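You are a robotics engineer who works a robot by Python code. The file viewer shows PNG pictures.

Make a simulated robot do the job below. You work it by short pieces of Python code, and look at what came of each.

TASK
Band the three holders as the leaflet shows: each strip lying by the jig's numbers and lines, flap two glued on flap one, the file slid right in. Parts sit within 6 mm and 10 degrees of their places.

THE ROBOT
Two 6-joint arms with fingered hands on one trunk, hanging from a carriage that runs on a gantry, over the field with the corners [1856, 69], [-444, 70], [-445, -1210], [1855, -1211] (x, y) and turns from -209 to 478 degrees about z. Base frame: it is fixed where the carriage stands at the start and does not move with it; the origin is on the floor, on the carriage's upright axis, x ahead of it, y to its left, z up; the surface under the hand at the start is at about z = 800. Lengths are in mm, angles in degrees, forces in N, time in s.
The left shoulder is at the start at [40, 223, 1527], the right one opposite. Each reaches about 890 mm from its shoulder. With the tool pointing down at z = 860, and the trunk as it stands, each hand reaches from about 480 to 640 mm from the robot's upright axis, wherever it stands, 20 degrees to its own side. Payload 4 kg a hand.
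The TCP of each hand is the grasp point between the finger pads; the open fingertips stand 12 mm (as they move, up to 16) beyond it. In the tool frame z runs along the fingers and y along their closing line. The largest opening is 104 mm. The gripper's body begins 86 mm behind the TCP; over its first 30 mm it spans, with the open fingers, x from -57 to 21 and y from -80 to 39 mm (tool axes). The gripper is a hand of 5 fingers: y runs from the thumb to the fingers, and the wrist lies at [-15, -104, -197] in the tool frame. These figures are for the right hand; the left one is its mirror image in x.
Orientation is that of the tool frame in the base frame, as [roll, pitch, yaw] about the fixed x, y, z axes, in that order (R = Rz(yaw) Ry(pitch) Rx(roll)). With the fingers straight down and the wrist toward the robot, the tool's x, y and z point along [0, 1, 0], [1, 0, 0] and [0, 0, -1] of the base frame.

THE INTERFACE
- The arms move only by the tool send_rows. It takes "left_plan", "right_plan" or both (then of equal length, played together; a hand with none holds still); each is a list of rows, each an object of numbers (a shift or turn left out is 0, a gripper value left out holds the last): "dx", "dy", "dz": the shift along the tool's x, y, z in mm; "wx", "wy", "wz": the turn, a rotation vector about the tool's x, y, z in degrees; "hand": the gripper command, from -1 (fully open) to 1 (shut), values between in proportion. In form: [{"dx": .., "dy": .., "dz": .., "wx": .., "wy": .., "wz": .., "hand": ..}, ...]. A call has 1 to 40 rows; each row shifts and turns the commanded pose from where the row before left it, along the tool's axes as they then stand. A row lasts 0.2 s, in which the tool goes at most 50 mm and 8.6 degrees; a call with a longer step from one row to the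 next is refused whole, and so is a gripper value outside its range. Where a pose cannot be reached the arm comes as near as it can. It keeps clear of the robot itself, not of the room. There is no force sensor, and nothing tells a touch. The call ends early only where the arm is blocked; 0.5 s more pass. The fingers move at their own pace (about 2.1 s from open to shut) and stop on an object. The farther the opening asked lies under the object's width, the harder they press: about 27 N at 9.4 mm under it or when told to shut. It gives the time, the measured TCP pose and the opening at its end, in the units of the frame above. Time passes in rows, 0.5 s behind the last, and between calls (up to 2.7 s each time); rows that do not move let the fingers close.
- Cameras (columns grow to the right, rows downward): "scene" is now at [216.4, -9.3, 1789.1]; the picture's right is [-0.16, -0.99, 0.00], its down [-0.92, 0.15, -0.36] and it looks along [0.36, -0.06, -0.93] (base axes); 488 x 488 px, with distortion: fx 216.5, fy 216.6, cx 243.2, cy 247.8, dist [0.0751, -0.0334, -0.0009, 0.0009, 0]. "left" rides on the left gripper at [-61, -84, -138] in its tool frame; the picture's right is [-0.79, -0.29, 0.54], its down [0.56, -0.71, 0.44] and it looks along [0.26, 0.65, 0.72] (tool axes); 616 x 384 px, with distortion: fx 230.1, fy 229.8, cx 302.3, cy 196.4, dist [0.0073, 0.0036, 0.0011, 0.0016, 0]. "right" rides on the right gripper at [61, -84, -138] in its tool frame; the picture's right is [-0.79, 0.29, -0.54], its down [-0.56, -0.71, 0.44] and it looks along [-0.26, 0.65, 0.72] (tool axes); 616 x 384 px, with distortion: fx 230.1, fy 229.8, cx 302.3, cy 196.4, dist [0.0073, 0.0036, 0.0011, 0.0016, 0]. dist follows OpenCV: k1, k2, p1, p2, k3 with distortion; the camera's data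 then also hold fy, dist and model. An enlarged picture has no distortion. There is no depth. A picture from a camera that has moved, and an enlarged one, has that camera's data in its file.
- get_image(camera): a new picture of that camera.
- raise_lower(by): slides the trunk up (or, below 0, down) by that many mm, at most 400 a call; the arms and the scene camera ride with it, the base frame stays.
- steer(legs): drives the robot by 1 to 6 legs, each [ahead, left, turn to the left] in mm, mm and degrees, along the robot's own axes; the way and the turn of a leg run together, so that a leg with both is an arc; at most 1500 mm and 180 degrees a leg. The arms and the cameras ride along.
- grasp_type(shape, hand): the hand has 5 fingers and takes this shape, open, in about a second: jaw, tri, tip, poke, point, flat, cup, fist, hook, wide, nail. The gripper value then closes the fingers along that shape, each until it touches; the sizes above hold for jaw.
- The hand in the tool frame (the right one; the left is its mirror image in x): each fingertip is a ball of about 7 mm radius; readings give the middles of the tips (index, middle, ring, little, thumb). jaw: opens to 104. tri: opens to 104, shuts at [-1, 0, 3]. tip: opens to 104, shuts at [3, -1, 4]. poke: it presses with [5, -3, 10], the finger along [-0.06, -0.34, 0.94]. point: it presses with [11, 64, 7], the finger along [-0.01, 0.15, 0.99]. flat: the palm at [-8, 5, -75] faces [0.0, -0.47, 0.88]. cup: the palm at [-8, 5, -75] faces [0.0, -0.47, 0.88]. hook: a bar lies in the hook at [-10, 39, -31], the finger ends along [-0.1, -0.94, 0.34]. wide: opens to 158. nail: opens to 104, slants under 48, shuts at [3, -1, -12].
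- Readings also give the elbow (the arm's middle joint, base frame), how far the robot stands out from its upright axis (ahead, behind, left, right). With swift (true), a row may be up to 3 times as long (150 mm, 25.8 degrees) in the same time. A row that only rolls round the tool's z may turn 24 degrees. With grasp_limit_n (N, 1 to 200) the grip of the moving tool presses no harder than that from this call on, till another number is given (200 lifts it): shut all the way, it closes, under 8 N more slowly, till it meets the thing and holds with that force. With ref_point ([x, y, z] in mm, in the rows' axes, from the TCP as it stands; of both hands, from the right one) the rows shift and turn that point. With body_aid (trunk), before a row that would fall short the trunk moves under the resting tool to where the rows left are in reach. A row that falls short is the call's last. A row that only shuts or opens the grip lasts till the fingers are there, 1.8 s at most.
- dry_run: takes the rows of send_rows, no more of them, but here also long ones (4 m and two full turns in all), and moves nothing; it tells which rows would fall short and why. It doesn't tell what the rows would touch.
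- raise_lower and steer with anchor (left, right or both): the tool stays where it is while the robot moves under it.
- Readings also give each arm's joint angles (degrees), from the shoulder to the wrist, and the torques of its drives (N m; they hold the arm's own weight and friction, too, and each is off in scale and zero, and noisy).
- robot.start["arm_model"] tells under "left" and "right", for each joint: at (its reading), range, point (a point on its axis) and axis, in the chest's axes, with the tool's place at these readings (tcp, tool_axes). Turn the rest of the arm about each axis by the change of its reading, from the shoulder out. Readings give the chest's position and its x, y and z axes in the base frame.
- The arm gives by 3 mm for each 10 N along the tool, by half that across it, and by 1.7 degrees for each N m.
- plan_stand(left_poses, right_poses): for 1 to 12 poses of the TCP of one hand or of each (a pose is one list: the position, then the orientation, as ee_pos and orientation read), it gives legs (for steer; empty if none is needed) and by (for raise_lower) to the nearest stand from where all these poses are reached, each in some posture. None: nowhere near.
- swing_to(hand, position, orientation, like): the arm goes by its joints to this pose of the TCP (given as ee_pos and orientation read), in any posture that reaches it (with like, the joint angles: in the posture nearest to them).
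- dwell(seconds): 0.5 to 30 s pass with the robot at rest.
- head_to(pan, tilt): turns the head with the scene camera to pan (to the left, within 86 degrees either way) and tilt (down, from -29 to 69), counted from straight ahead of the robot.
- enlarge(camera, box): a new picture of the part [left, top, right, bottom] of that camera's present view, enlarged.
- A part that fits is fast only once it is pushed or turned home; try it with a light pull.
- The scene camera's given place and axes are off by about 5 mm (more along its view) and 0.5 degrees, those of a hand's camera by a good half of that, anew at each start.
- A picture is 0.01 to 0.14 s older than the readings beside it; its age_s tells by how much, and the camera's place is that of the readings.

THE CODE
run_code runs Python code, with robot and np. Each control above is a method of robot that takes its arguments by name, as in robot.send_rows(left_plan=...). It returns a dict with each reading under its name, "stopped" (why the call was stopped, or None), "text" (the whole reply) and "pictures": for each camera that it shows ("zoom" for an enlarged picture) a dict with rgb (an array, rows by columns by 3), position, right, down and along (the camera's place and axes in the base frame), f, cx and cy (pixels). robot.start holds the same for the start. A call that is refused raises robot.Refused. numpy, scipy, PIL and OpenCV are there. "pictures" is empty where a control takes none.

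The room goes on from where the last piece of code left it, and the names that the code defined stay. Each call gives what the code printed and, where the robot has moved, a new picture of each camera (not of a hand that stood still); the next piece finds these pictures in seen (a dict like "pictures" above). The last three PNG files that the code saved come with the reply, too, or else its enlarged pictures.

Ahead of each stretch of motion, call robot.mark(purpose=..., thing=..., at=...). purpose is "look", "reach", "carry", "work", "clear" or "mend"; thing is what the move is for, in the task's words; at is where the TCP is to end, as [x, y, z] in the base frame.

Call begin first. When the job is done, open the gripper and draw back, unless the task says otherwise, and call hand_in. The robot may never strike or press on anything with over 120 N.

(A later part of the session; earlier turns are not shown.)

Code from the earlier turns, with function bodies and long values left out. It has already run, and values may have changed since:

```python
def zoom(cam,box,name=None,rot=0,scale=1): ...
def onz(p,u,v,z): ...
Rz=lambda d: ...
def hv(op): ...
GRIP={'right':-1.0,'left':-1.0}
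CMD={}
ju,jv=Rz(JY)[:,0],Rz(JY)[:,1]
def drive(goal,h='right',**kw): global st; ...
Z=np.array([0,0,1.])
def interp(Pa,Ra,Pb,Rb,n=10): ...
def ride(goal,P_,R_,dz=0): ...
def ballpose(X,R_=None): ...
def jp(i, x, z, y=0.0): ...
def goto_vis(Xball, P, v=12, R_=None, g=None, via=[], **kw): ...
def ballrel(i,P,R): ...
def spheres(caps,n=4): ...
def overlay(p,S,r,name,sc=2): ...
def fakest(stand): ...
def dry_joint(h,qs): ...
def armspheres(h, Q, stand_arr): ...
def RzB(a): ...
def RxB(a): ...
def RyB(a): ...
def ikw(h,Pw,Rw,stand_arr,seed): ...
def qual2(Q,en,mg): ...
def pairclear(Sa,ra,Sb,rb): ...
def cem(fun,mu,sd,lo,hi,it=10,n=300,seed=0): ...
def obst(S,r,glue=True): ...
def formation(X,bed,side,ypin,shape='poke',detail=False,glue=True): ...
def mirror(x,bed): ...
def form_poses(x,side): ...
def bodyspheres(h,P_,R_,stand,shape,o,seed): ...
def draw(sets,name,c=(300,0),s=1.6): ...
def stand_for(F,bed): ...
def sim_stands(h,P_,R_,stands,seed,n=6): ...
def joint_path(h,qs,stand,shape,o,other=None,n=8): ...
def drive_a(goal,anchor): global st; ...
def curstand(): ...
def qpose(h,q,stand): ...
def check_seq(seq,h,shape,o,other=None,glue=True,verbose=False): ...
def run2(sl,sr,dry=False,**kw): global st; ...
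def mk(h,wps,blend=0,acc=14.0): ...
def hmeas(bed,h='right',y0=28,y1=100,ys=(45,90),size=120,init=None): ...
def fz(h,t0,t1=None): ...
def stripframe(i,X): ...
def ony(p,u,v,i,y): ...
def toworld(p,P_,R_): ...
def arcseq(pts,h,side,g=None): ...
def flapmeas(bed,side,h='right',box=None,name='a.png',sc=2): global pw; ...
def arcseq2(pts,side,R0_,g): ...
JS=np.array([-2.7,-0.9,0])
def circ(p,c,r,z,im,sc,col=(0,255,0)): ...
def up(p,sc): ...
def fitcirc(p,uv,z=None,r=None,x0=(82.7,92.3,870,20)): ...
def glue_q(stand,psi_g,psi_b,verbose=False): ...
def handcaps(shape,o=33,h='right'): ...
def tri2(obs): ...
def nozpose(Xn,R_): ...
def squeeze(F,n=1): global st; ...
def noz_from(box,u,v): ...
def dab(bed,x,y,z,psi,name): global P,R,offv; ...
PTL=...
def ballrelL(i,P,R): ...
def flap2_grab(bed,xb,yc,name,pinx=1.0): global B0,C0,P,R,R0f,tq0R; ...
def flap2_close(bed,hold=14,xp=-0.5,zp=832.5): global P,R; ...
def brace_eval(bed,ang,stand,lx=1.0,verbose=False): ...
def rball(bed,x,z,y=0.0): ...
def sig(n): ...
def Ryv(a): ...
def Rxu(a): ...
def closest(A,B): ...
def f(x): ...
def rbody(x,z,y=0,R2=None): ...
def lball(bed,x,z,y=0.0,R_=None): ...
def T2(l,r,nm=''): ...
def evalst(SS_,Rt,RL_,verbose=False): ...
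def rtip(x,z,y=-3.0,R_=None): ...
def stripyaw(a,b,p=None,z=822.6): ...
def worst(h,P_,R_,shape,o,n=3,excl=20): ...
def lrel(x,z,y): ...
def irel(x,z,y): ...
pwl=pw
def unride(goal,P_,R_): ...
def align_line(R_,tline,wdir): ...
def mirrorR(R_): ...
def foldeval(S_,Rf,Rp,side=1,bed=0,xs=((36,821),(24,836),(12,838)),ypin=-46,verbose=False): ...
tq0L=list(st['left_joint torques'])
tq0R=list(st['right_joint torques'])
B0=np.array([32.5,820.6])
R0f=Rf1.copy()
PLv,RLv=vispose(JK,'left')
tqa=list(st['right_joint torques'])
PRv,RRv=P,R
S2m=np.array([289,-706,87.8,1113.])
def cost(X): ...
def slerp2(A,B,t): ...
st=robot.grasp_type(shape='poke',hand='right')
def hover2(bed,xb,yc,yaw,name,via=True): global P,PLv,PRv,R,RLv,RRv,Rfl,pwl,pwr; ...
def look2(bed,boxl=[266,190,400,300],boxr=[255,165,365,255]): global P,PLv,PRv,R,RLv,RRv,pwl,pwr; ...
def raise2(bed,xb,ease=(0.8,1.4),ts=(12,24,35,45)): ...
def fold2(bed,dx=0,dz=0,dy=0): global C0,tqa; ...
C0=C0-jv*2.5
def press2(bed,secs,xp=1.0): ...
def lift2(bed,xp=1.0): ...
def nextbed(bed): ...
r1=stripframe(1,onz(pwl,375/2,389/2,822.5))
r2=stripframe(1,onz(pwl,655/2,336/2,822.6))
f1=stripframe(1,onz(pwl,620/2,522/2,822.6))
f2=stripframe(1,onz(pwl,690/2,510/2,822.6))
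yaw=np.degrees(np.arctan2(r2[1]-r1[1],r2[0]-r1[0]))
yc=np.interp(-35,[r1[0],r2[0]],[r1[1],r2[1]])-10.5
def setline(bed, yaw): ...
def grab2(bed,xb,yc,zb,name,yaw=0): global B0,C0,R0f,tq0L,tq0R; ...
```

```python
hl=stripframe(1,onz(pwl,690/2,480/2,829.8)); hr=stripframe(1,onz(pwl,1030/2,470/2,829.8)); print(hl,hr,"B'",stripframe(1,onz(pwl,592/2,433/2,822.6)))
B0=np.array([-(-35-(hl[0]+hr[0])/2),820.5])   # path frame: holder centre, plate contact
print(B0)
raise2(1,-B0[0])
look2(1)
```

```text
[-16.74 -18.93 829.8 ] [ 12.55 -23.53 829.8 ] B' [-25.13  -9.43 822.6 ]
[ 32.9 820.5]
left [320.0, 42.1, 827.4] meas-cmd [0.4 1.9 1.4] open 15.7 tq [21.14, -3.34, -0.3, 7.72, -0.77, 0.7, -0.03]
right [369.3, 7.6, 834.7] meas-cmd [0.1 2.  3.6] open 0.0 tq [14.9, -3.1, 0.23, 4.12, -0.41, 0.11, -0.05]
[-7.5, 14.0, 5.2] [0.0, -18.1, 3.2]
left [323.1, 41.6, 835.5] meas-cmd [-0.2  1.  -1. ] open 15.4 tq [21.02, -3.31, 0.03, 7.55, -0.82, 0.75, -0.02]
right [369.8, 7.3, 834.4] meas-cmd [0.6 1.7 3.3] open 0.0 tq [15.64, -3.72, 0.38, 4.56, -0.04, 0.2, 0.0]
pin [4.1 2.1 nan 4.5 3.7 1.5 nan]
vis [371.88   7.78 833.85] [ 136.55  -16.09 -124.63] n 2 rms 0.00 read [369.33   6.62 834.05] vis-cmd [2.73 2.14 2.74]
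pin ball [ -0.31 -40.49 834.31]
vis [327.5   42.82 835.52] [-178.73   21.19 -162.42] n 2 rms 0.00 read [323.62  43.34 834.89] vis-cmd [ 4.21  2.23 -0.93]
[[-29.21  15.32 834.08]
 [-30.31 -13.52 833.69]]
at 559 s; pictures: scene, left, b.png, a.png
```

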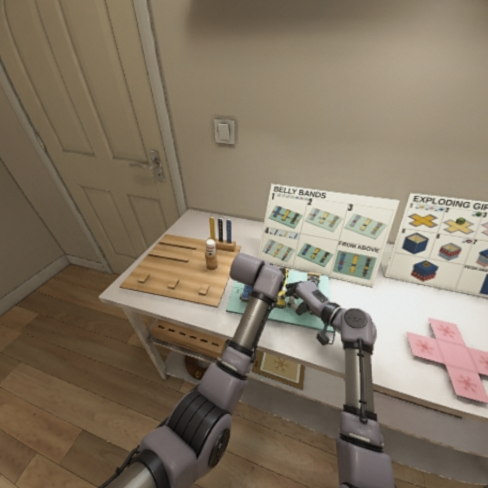

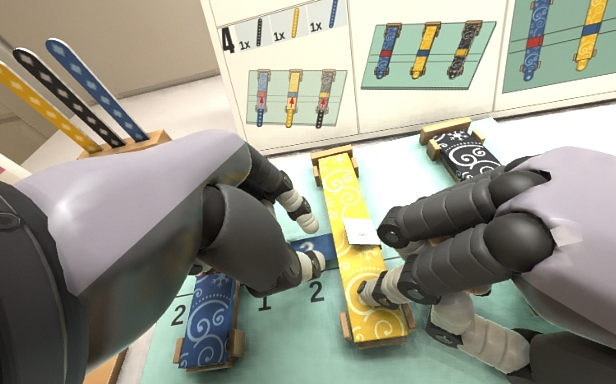

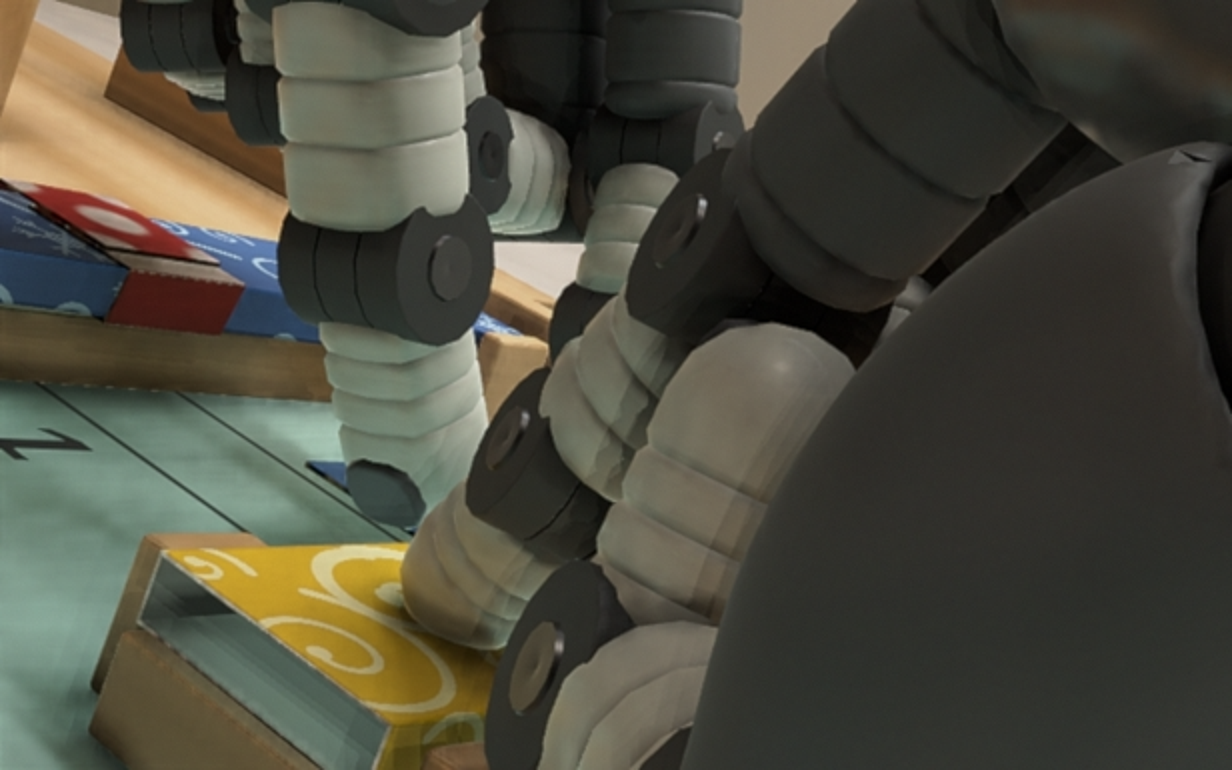

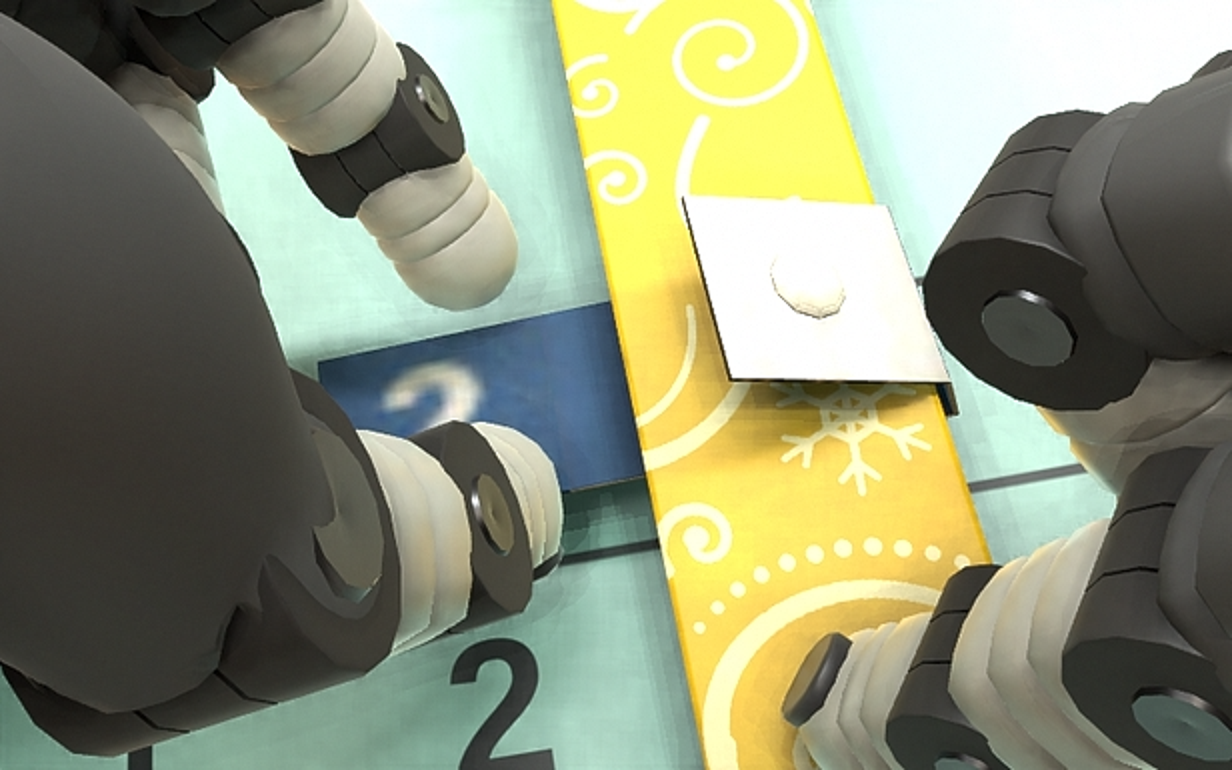

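```python
hl=stripframe(1,onz(pwl,650/2,480/2,829.8)); hr=stripframe(1,onz(pwl,968/2,480/2,829.8)); hc=(hl[0]+hr[0])/2
r1=stripframe(1,onz(pwl,317/2,361/2,822.5)); r2=stripframe(1,onz(pwl,610/2,302/2,822.6)); f2=stripframe(1,onz(pwl,645/2,477/2,822.6)); print(hl,hr,r1,r2,f2)
yc=np.interp(-41,[r1[0],r2[0]],[r1[1],r2[1]])-10.5
bm=ballrelL(1,PLv,RLv).mean(0); xb=hc-41
Cold=C0.copy()
C0=CMD['left'][0]+ju*(xb-bm[0])+jv*(yc-bm[1]); C0[2]=Cold[2]-0.3; B0=np.array([41,820.5])
robot.mark(purpose='mend',thing='flap two of the blue strip',at=[float(v) for v in C0.round()])
sl=[(p,R_,hv(31)) for p,R_,g in mk('left',[dict(p=C0+Z*12,v=3),dict(p=C0+Z*6,v=4),dict(p=C0,v=3)],blend=2)]
run2(sl,mk('right',[dict(p=CMD['right'][0]-Z*1.5,v=1)]),grasp_limit_n=30)
print('pin',fz('right',tq0R)[1],'left',fz('left',tq0L)[1])
look2(1)
```

```text
[-14.62 -12.85 829.8 ] [ 15.39 -18.51 829.8 ] [-49.78  11.41 822.5 ] [-15.18  11.68 822.6 ] [-15.2   -9.46 822.6 ]
left [312.3, 40.2, 824.3] meas-cmd [-0.2  0.6 -0. ] open 32.3 tq [21.53, -2.75, 0.11, 7.32, -0.75, 0.79, -0.03]
right [371.2, 8.0, 833.7] meas-cmd [2.  2.4 4.1] open 0.0 tq [14.25, -3.57, 0.27, 3.68, -0.44, 0.17, -0.08]
pin [6.2 2.8 nan 6.6 6.3 1.9 nan] left [-0.4 11.8  nan  0.5  nan -1.2  nan]
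vis [372.01   8.36 833.14] [ 136.5   -16.16 -124.57] n 2 rms 0.02 read [368.35   8.07 832.62] vis-cmd [2.86 2.72 3.53]
pin ball [ -0.54 -39.33 833.54]
vis [314.15  40.84 821.13] [-178.71   21.08 -162.44] n 1 rms 0.00 read [310.97  41.21 823.57] vis-cmd [ 1.67  1.21 -3.18]
[[-43.55  23.21 819.4 ]
 [-41.47 -22.22 819.41]]
at 561 s; pictures: scene, left, b.png, a.png
```

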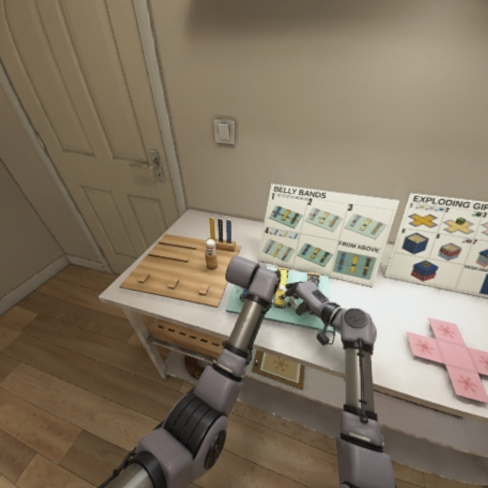

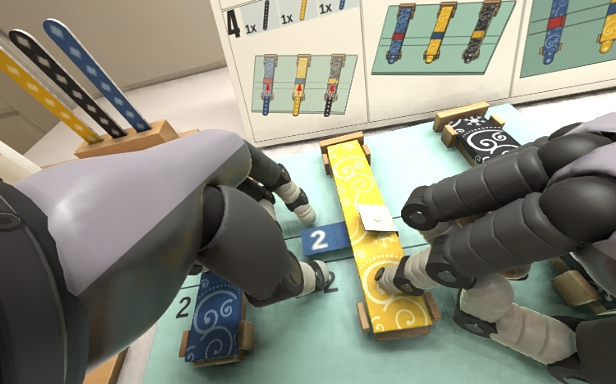

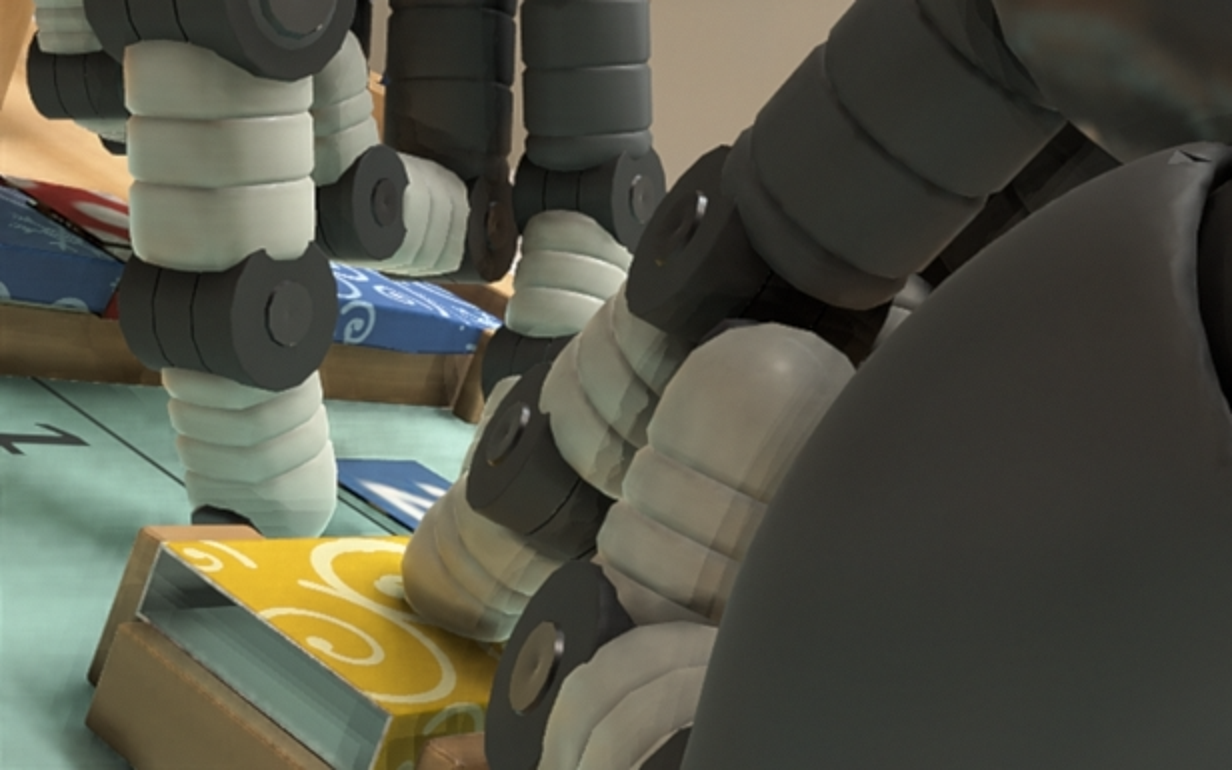

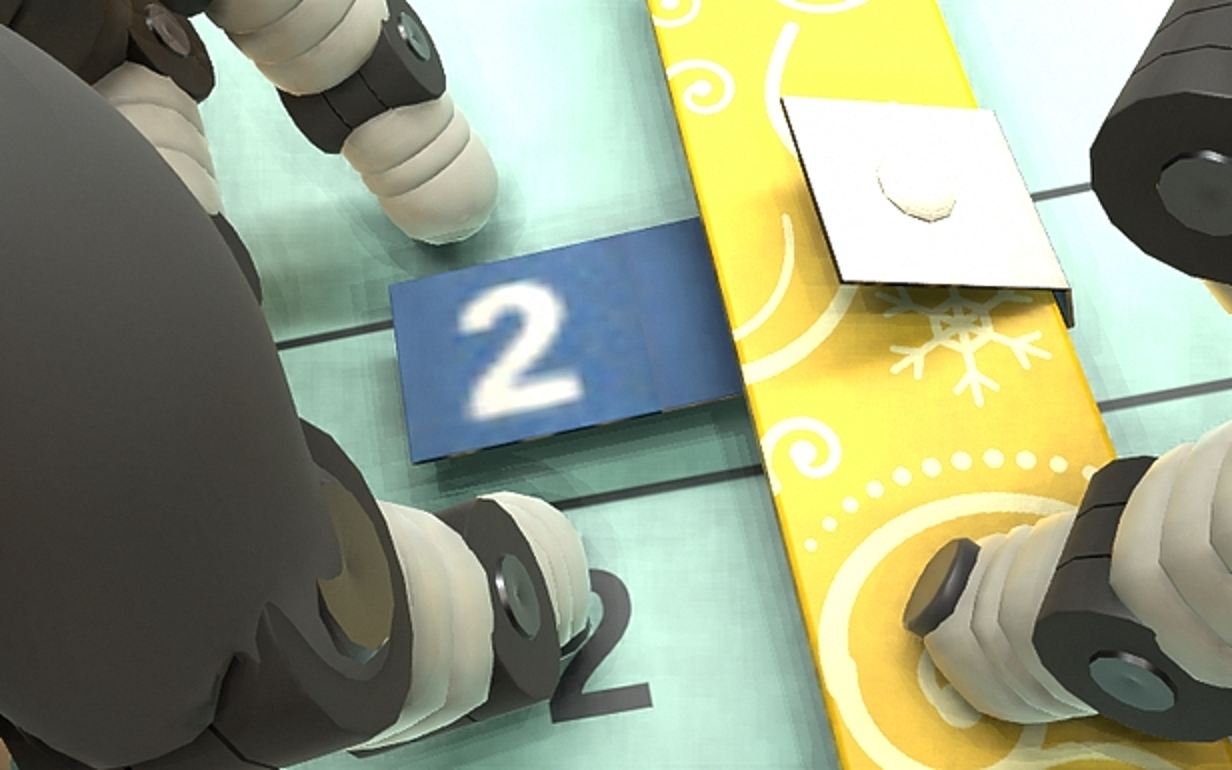

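```python
Pc=CMD['left'][0]
run2([(Pc,R0f,hv(14))]*2,[],grasp_limit_n=2.2)
if st['left_opening']>23.5:
    run2([(Pc+Z*0.6,R0f,hv(14))]*2,[])
print(st['left_fingertips'][0],st['left_fingertips'][4],fz('left',tq0L)[1])
zoom('right',[255,190,335,260],'b.png',scale=1.5); zoom('left',[266,200,380,300],'a.png',scale=2);
```

```text
left [312.1, 40.4, 824.5] meas-cmd [-0.4  0.8  0.2] open 20.8 tq [21.36, -3.58, -0.05, 7.42, -0.82, 0.7, -0.07]
right [371.0, 8.1, 833.8] meas-cmd [1.8 2.5 4.2] open 0.0 tq [14.35, -3.52, 0.17, 3.56, -0.48, 0.12, -0.09]
[-5.9, 15.1, 4.0] [0.2, -16.5, 2.2] [-0.1  1.   nan  0.3  nan -0.5  nan]
at 562 s; pictures: scene, left, b.png, a.png
```

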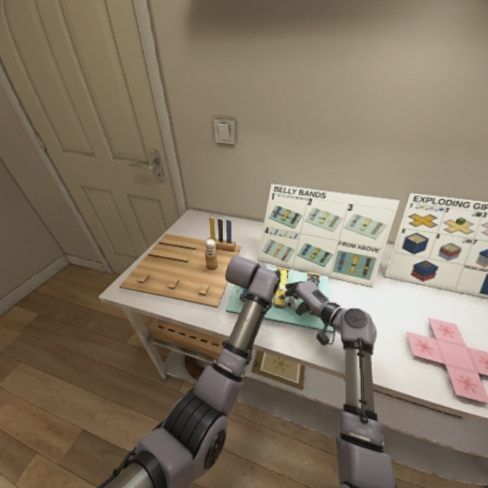

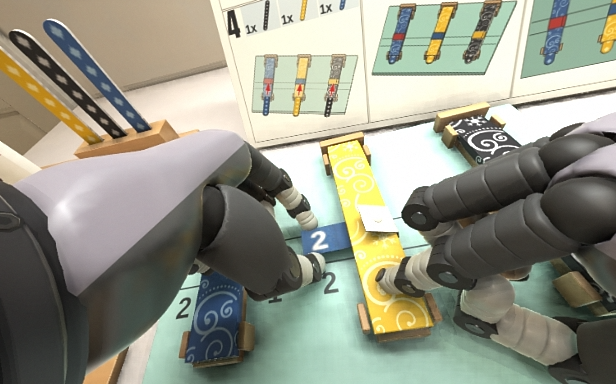

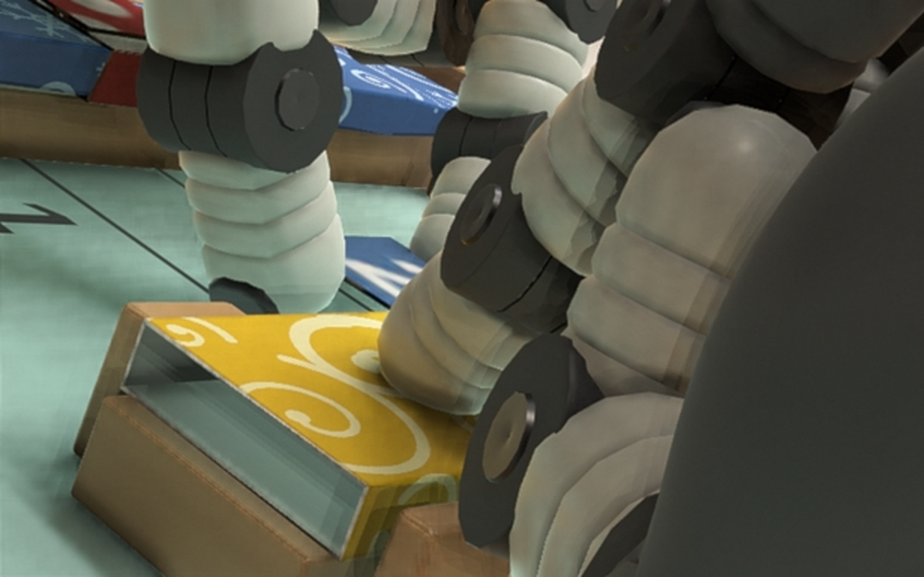

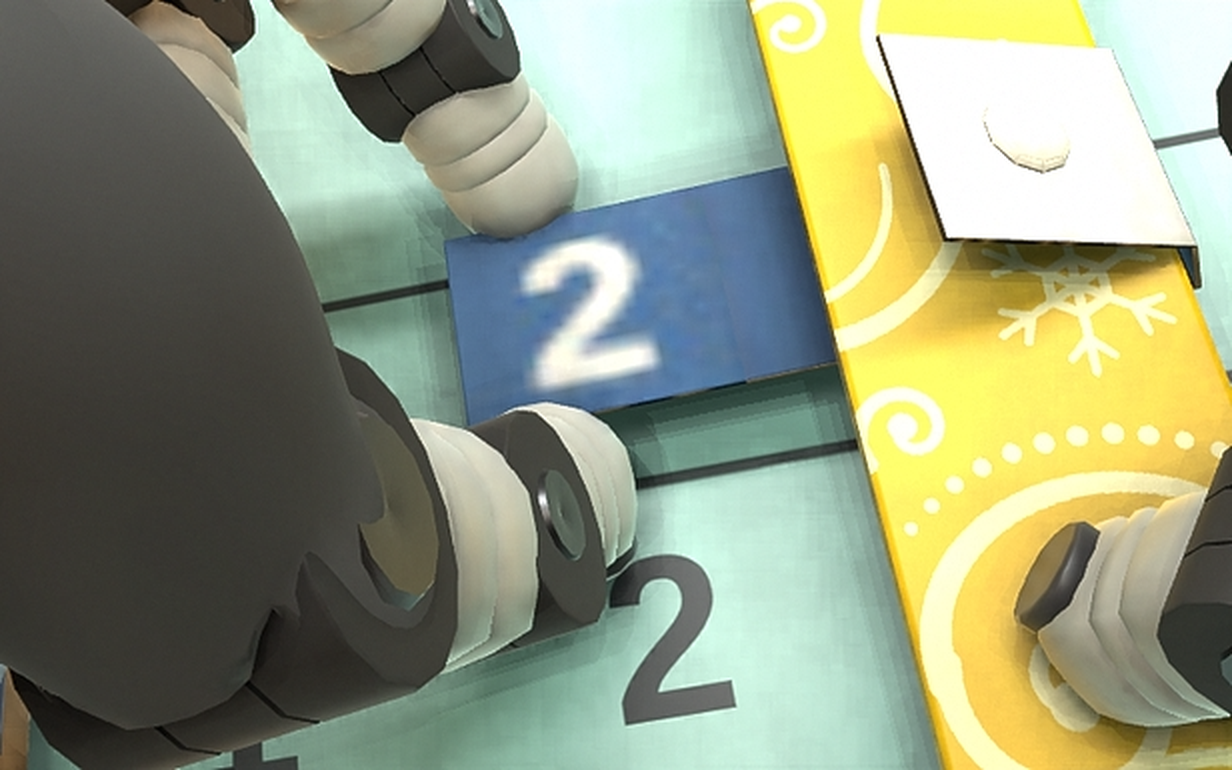

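```python
def arc2(r,ts=(7,15,25,35,45),off=2.0):
    pts=[(15.6+(r-0.6*t/45)*np.cos(np.radians(t))+off*np.sin(np.radians(t)),822.3+(r-0.6*t/45)*np.sin(np.radians(t))-off*np.cos(np.radians(t)),0) for t in ts]
    run2(arcseq2(pts,-1,R0f,hv(14)),[])
robot.mark(purpose='work',thing='flap two of the blue strip',at=[float(v) for v in (CMD['left'][0]+Z*16+ju*6).round()])
arc2(25.4)
print(st['left_fingertips'][0],st['left_fingertips'][4],'pin',fz('right',tq0R)[1])
look2(1)
```

```text
left [319.3, 40.9, 841.7] meas-cmd [ 0.4  0.7 -0.5] open 19.4 tq [20.93, -3.62, -0.09, 7.79, -0.84, 0.78, 0.0]
right [371.0, 8.2, 833.8] meas-cmd [1.8 2.6 4.2] open 0.0 tq [14.28, -3.49, 0.19, 3.55, -0.47, 0.06, -0.05]
[-7.4, 12.3, 3.0] [0.4, -15.4, 2.7] pin [6.1 3.2 nan 6.9 6.5 3.1 nan]
vis [371.78   8.81 833.33] [ 136.48  -16.16 -124.58] n 2 rms 0.02 read [368.18   8.21 832.76] vis-cmd [2.63 3.16 3.72]
pin ball [ -0.98 -39.35 834.77]
vis [323.11  41.96 842.21] [-178.62   21.19 -162.41] n 2 rms 0.02 read [319.46  41.35 841.33] vis-cmd [ 4.21  1.72 -0.03]
[[-33.27  14.16 841.81]
 [-34.89 -14.51 839.89]]
at 563 s; pictures: scene, left, b.png, a.png
```

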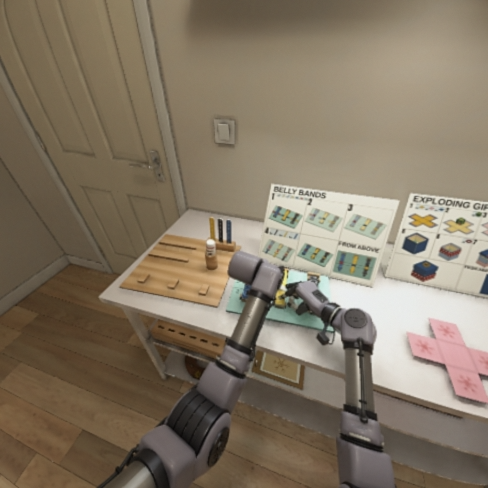

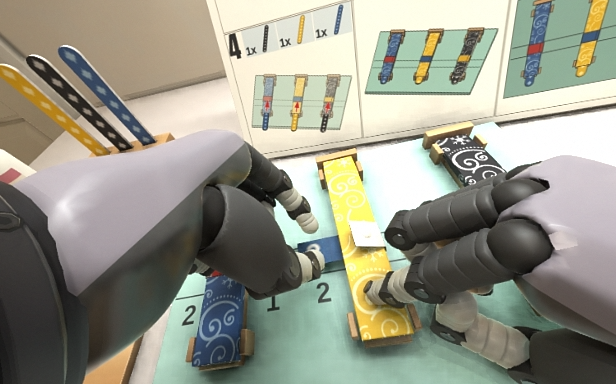

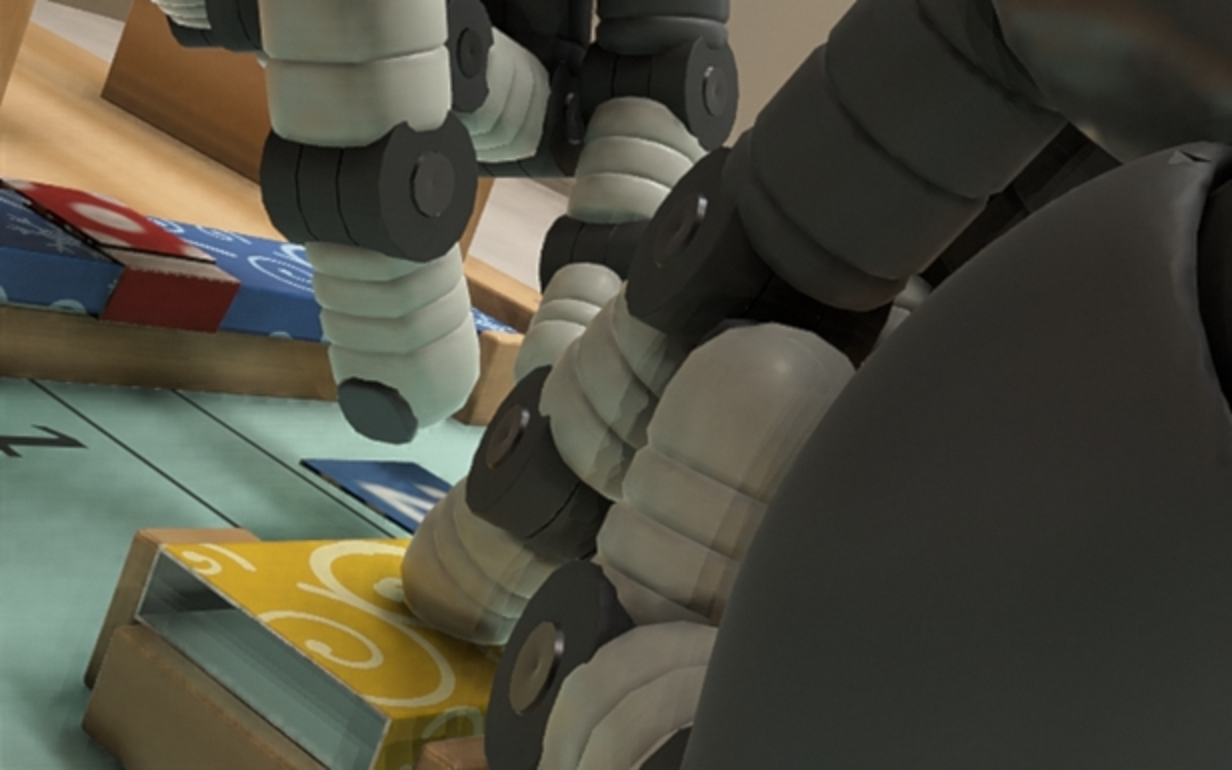

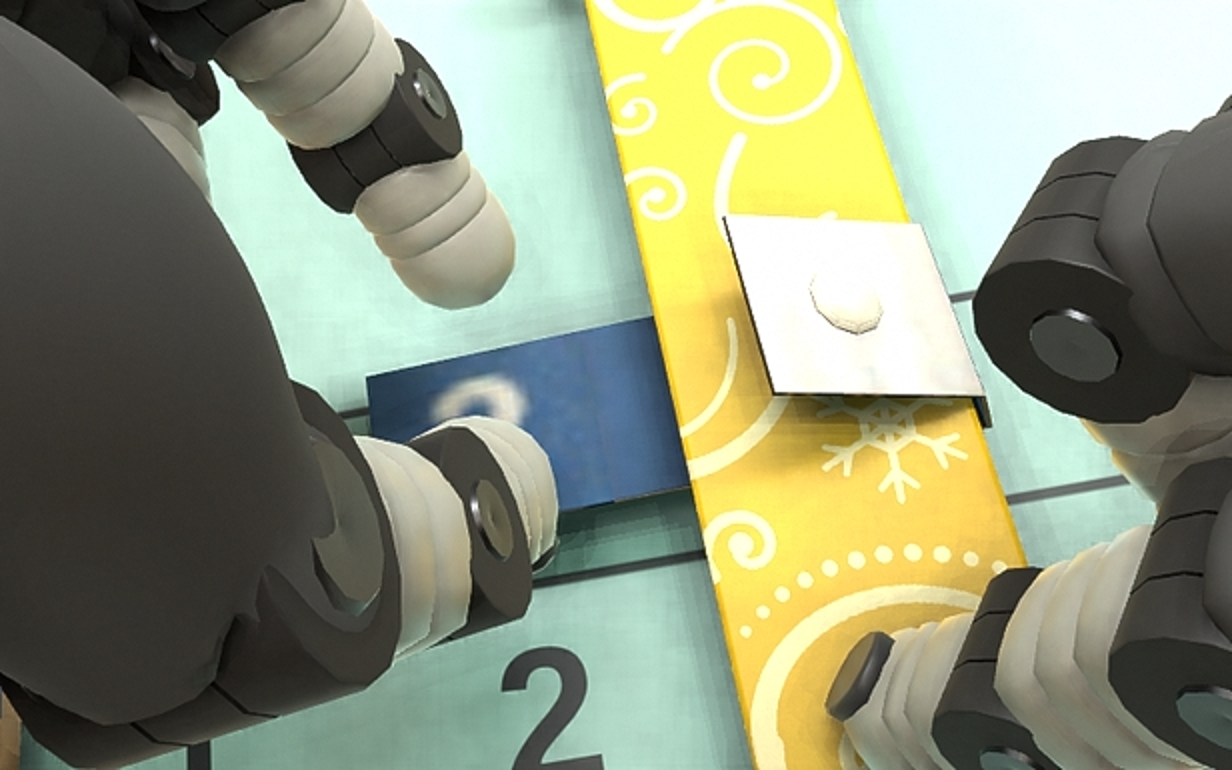

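```python
robot.mark(purpose='mend',thing='flap two of the blue strip',at=[float(v) for v in C0.round()])
C0=C0+ju*0.5
sl=[(p,R_,hv(30)) for p,R_,g in mk('left',[dict(p=C0+Z*13,v=2.5),dict(p=C0+Z*5,v=4),dict(p=C0-Z*2.0,v=2.5)],blend=2)]
run2(sl,[],grasp_limit_n=30)
for k in range(3):
    print(st['left_joint torques'][5],fz('left',tq0L)[1])
    if st['left_joint torques'][5]<0.5: break
    run2([(CMD['left'][0]-Z*1.0,R0f,GRIP['left'])],[])
print(st['left_fingertips'][0],st['left_fingertips'][4])
zoom('right',[255,190,335,260],'b.png',scale=2);
```

```text
left [312.9, 41.0, 824.5] meas-cmd [-0.1  1.3  2.2] open 31.7 tq [19.36, -2.6, -0.13, 6.52, -0.66, 0.46, -0.15]
right [370.9, 8.4, 833.8] meas-cmd [1.7 2.8 4.2] open 0.0 tq [14.35, -3.39, 0.39, 3.54, -0.4, 0.12, -0.08]
0.46 [ 2.8 13.7  nan  2.4  nan  1.4  nan]
[-6.9, 22.2, 3.6] [0.1, -23.2, 2.8]
at 565 s; pictures: scene, left, b.png
```

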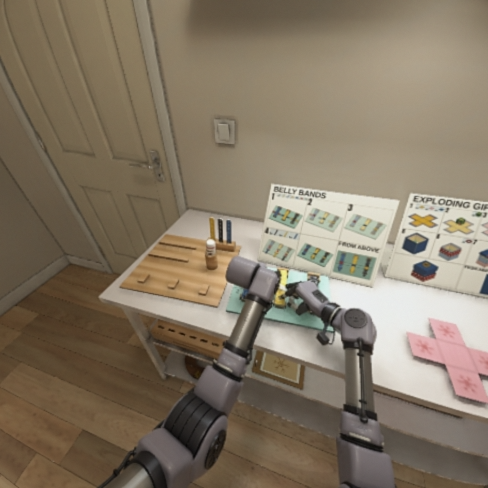

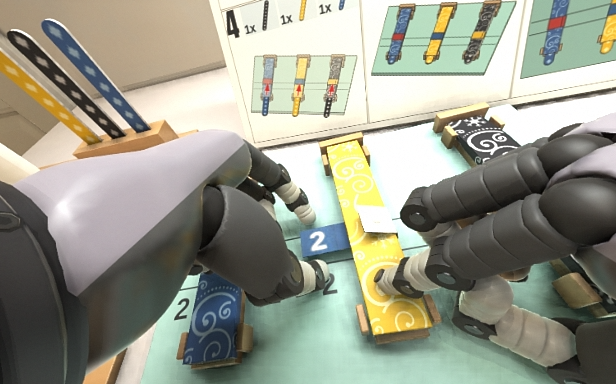

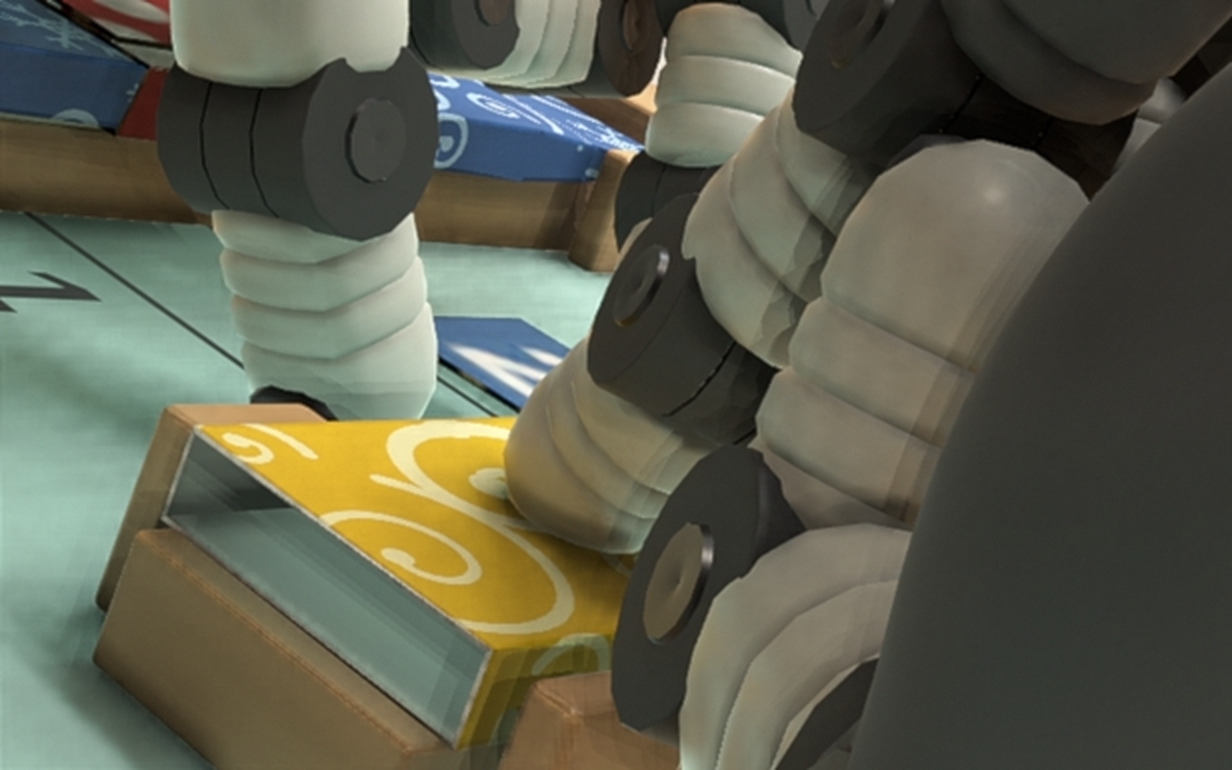

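```python
Pc=CMD['left'][0]
run2([(Pc+Z*1.3,R0f,hv(12))]+[(Pc+Z*1.3,R0f,hv(12))]*3,[],grasp_limit_n=4)
print(st['left_fingertips'][0],st['left_fingertips'][4],fz('left',tq0L)[1])
zoom('right',[255,190,335,260],'b.png',scale=1.5); zoom('left',[266,200,380,300],'a.png',scale=2);
```

```text
left [313.4, 40.7, 824.2] meas-cmd [0.4 1.  0.6] open 19.1 tq [19.62, -2.88, -0.19, 6.41, -0.87, 0.58, -0.09]
right [369.6, 7.4, 832.9] meas-cmd [0.4 1.8 3.3] open 0.0 tq [14.22, -3.59, 0.19, 3.74, -0.45, 0.09, -0.07]
[-6.4, 13.9, 4.0] [-0.3, -16.6, 1.9] [ 2.4 10.   nan  2.7  nan  0.5  nan]
at 567 s; pictures: scene, left, b.png, a.png
```

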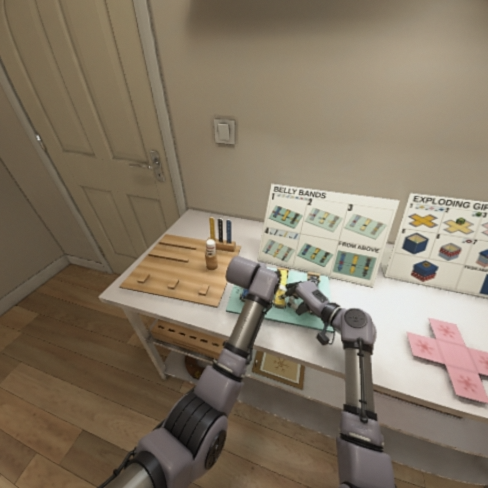

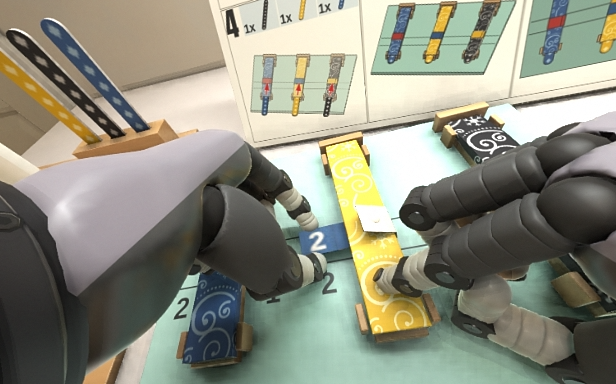

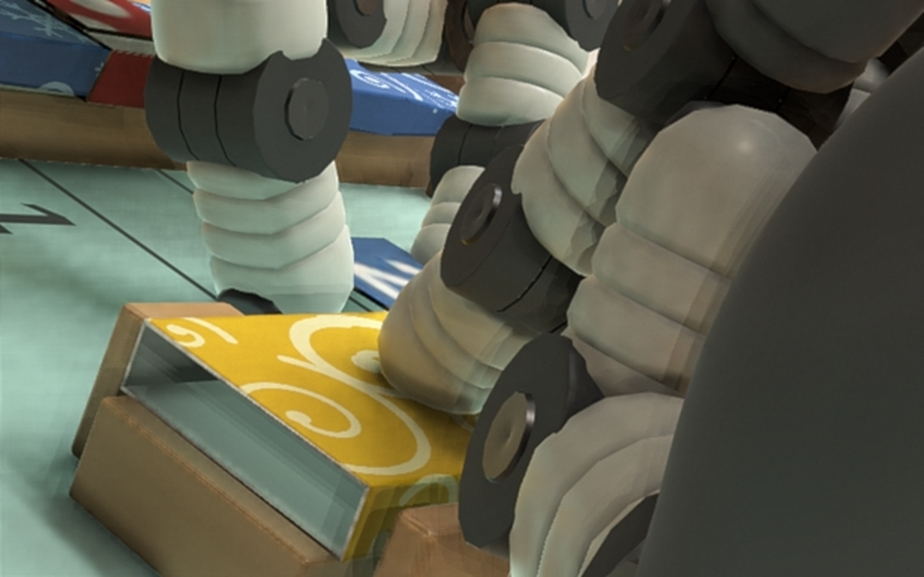

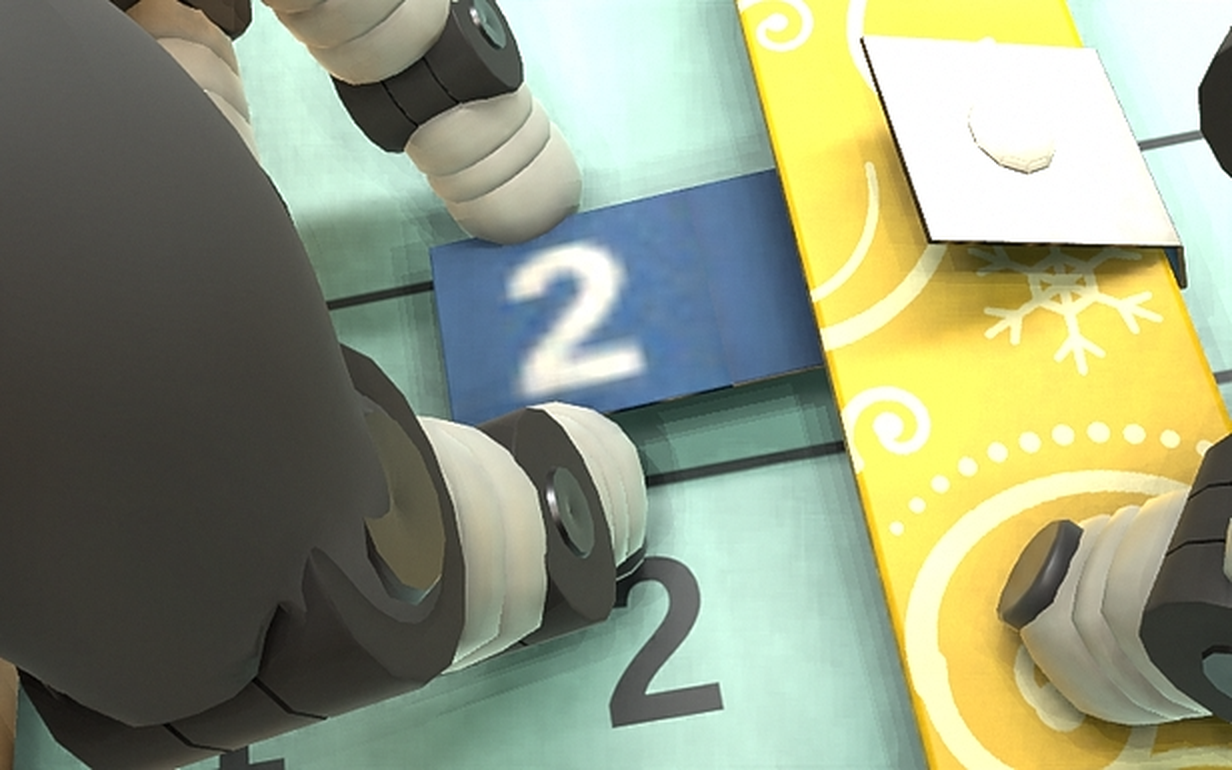

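```python
C0=CMD['left'][0].copy(); B0=np.array([41,821.5])
run2(arcseq2([(41.6,823.5,0),(41.8,826,0),(41.3,828.5,0)],-1,R0f,hv(12)),[])
print(st['left_fingertips'][0],st['left_fingertips'][4],fz('left',tq0L)[1])
zoom('right',[255,190,335,260],'b.png',scale=1.5); zoom('left',[266,200,380,300],'a.png',scale=2);
```

```text
left [311.8, 40.3, 829.6] meas-cmd [-0.9  0.6 -1. ] open 17.1 tq [21.75, -3.12, -0.01, 7.47, -0.99, 0.71, -0.04]
right [369.7, 7.2, 832.9] meas-cmd [0.5 1.6 3.3] open 0.0 tq [14.2, -3.44, 0.36, 3.61, -0.38, 0.05, -0.07]
[-6.4, 13.9, 4.0] [0.4, -18.0, 2.9] [-0.7  7.1  nan  0.1  nan -0.5  nan]
at 568 s; pictures: scene, left, b.png, a.png
```

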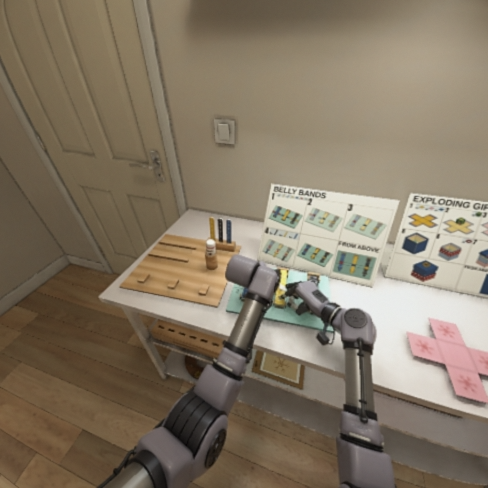

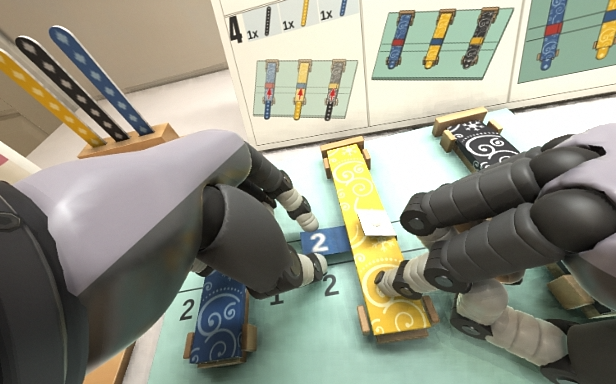

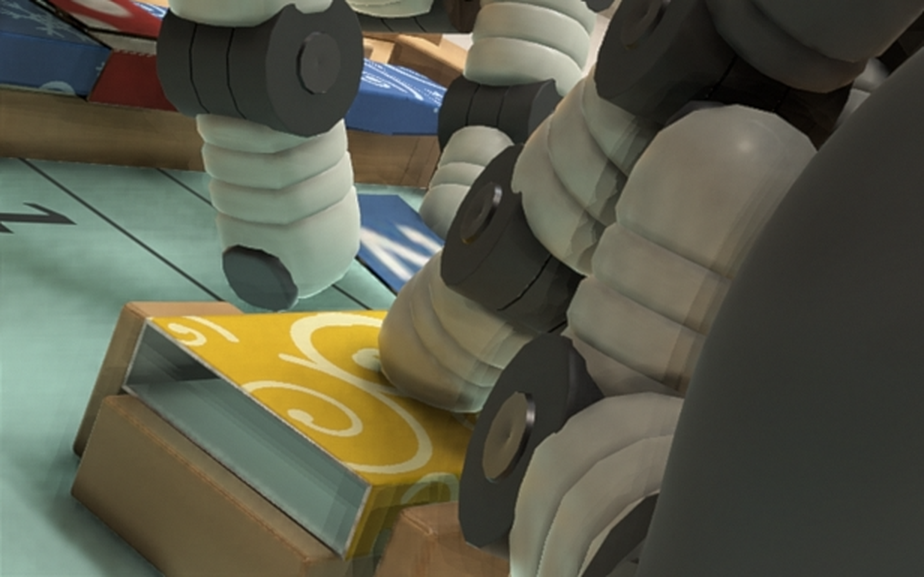

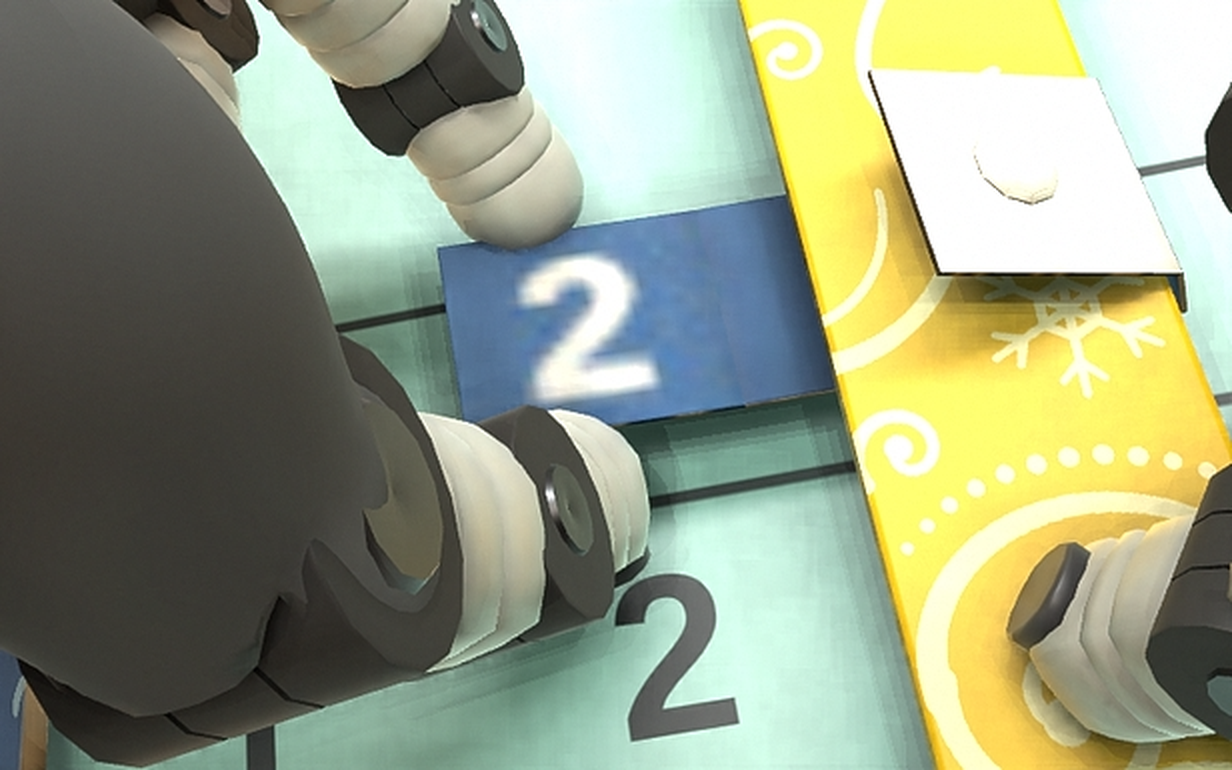

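```python
r=25.6
pts=[(15.6+(r-1.5*t/80)*np.cos(np.radians(t)),822.0+(r-1.5*t/80)*np.sin(np.radians(t)),0) for t in (26,38,50,62,73,82)]
run2(arcseq2(pts,-1,R0f,hv(12)),[])
print(st['left_fingertips'][0],st['left_fingertips'][4],fz('left',tq0L)[1])
zoom('right',[255,170,335,240],'b.png',scale=1.5); zoom('left',[266,200,380,300],'a.png',scale=2);
```

```text
left [334.0, 41.6, 846.3] meas-cmd [-0.9 -0.2 -1.6] open 10.3 tq [20.82, -4.04, 0.07, 7.37, -0.86, 0.64, -0.1]
right [369.3, 7.4, 832.9] meas-cmd [0.1 1.8 3.3] open 0.0 tq [14.38, -3.22, 0.21, 3.46, -0.44, -0.1, 0.0]
[-7.5, 11.7, 3.3] [0.1, -14.4, 3.1] [ 0.7 -4.3  nan  0.4  nan -0.   nan]
at 569 s; pictures: scene, left, b.png, a.png
```

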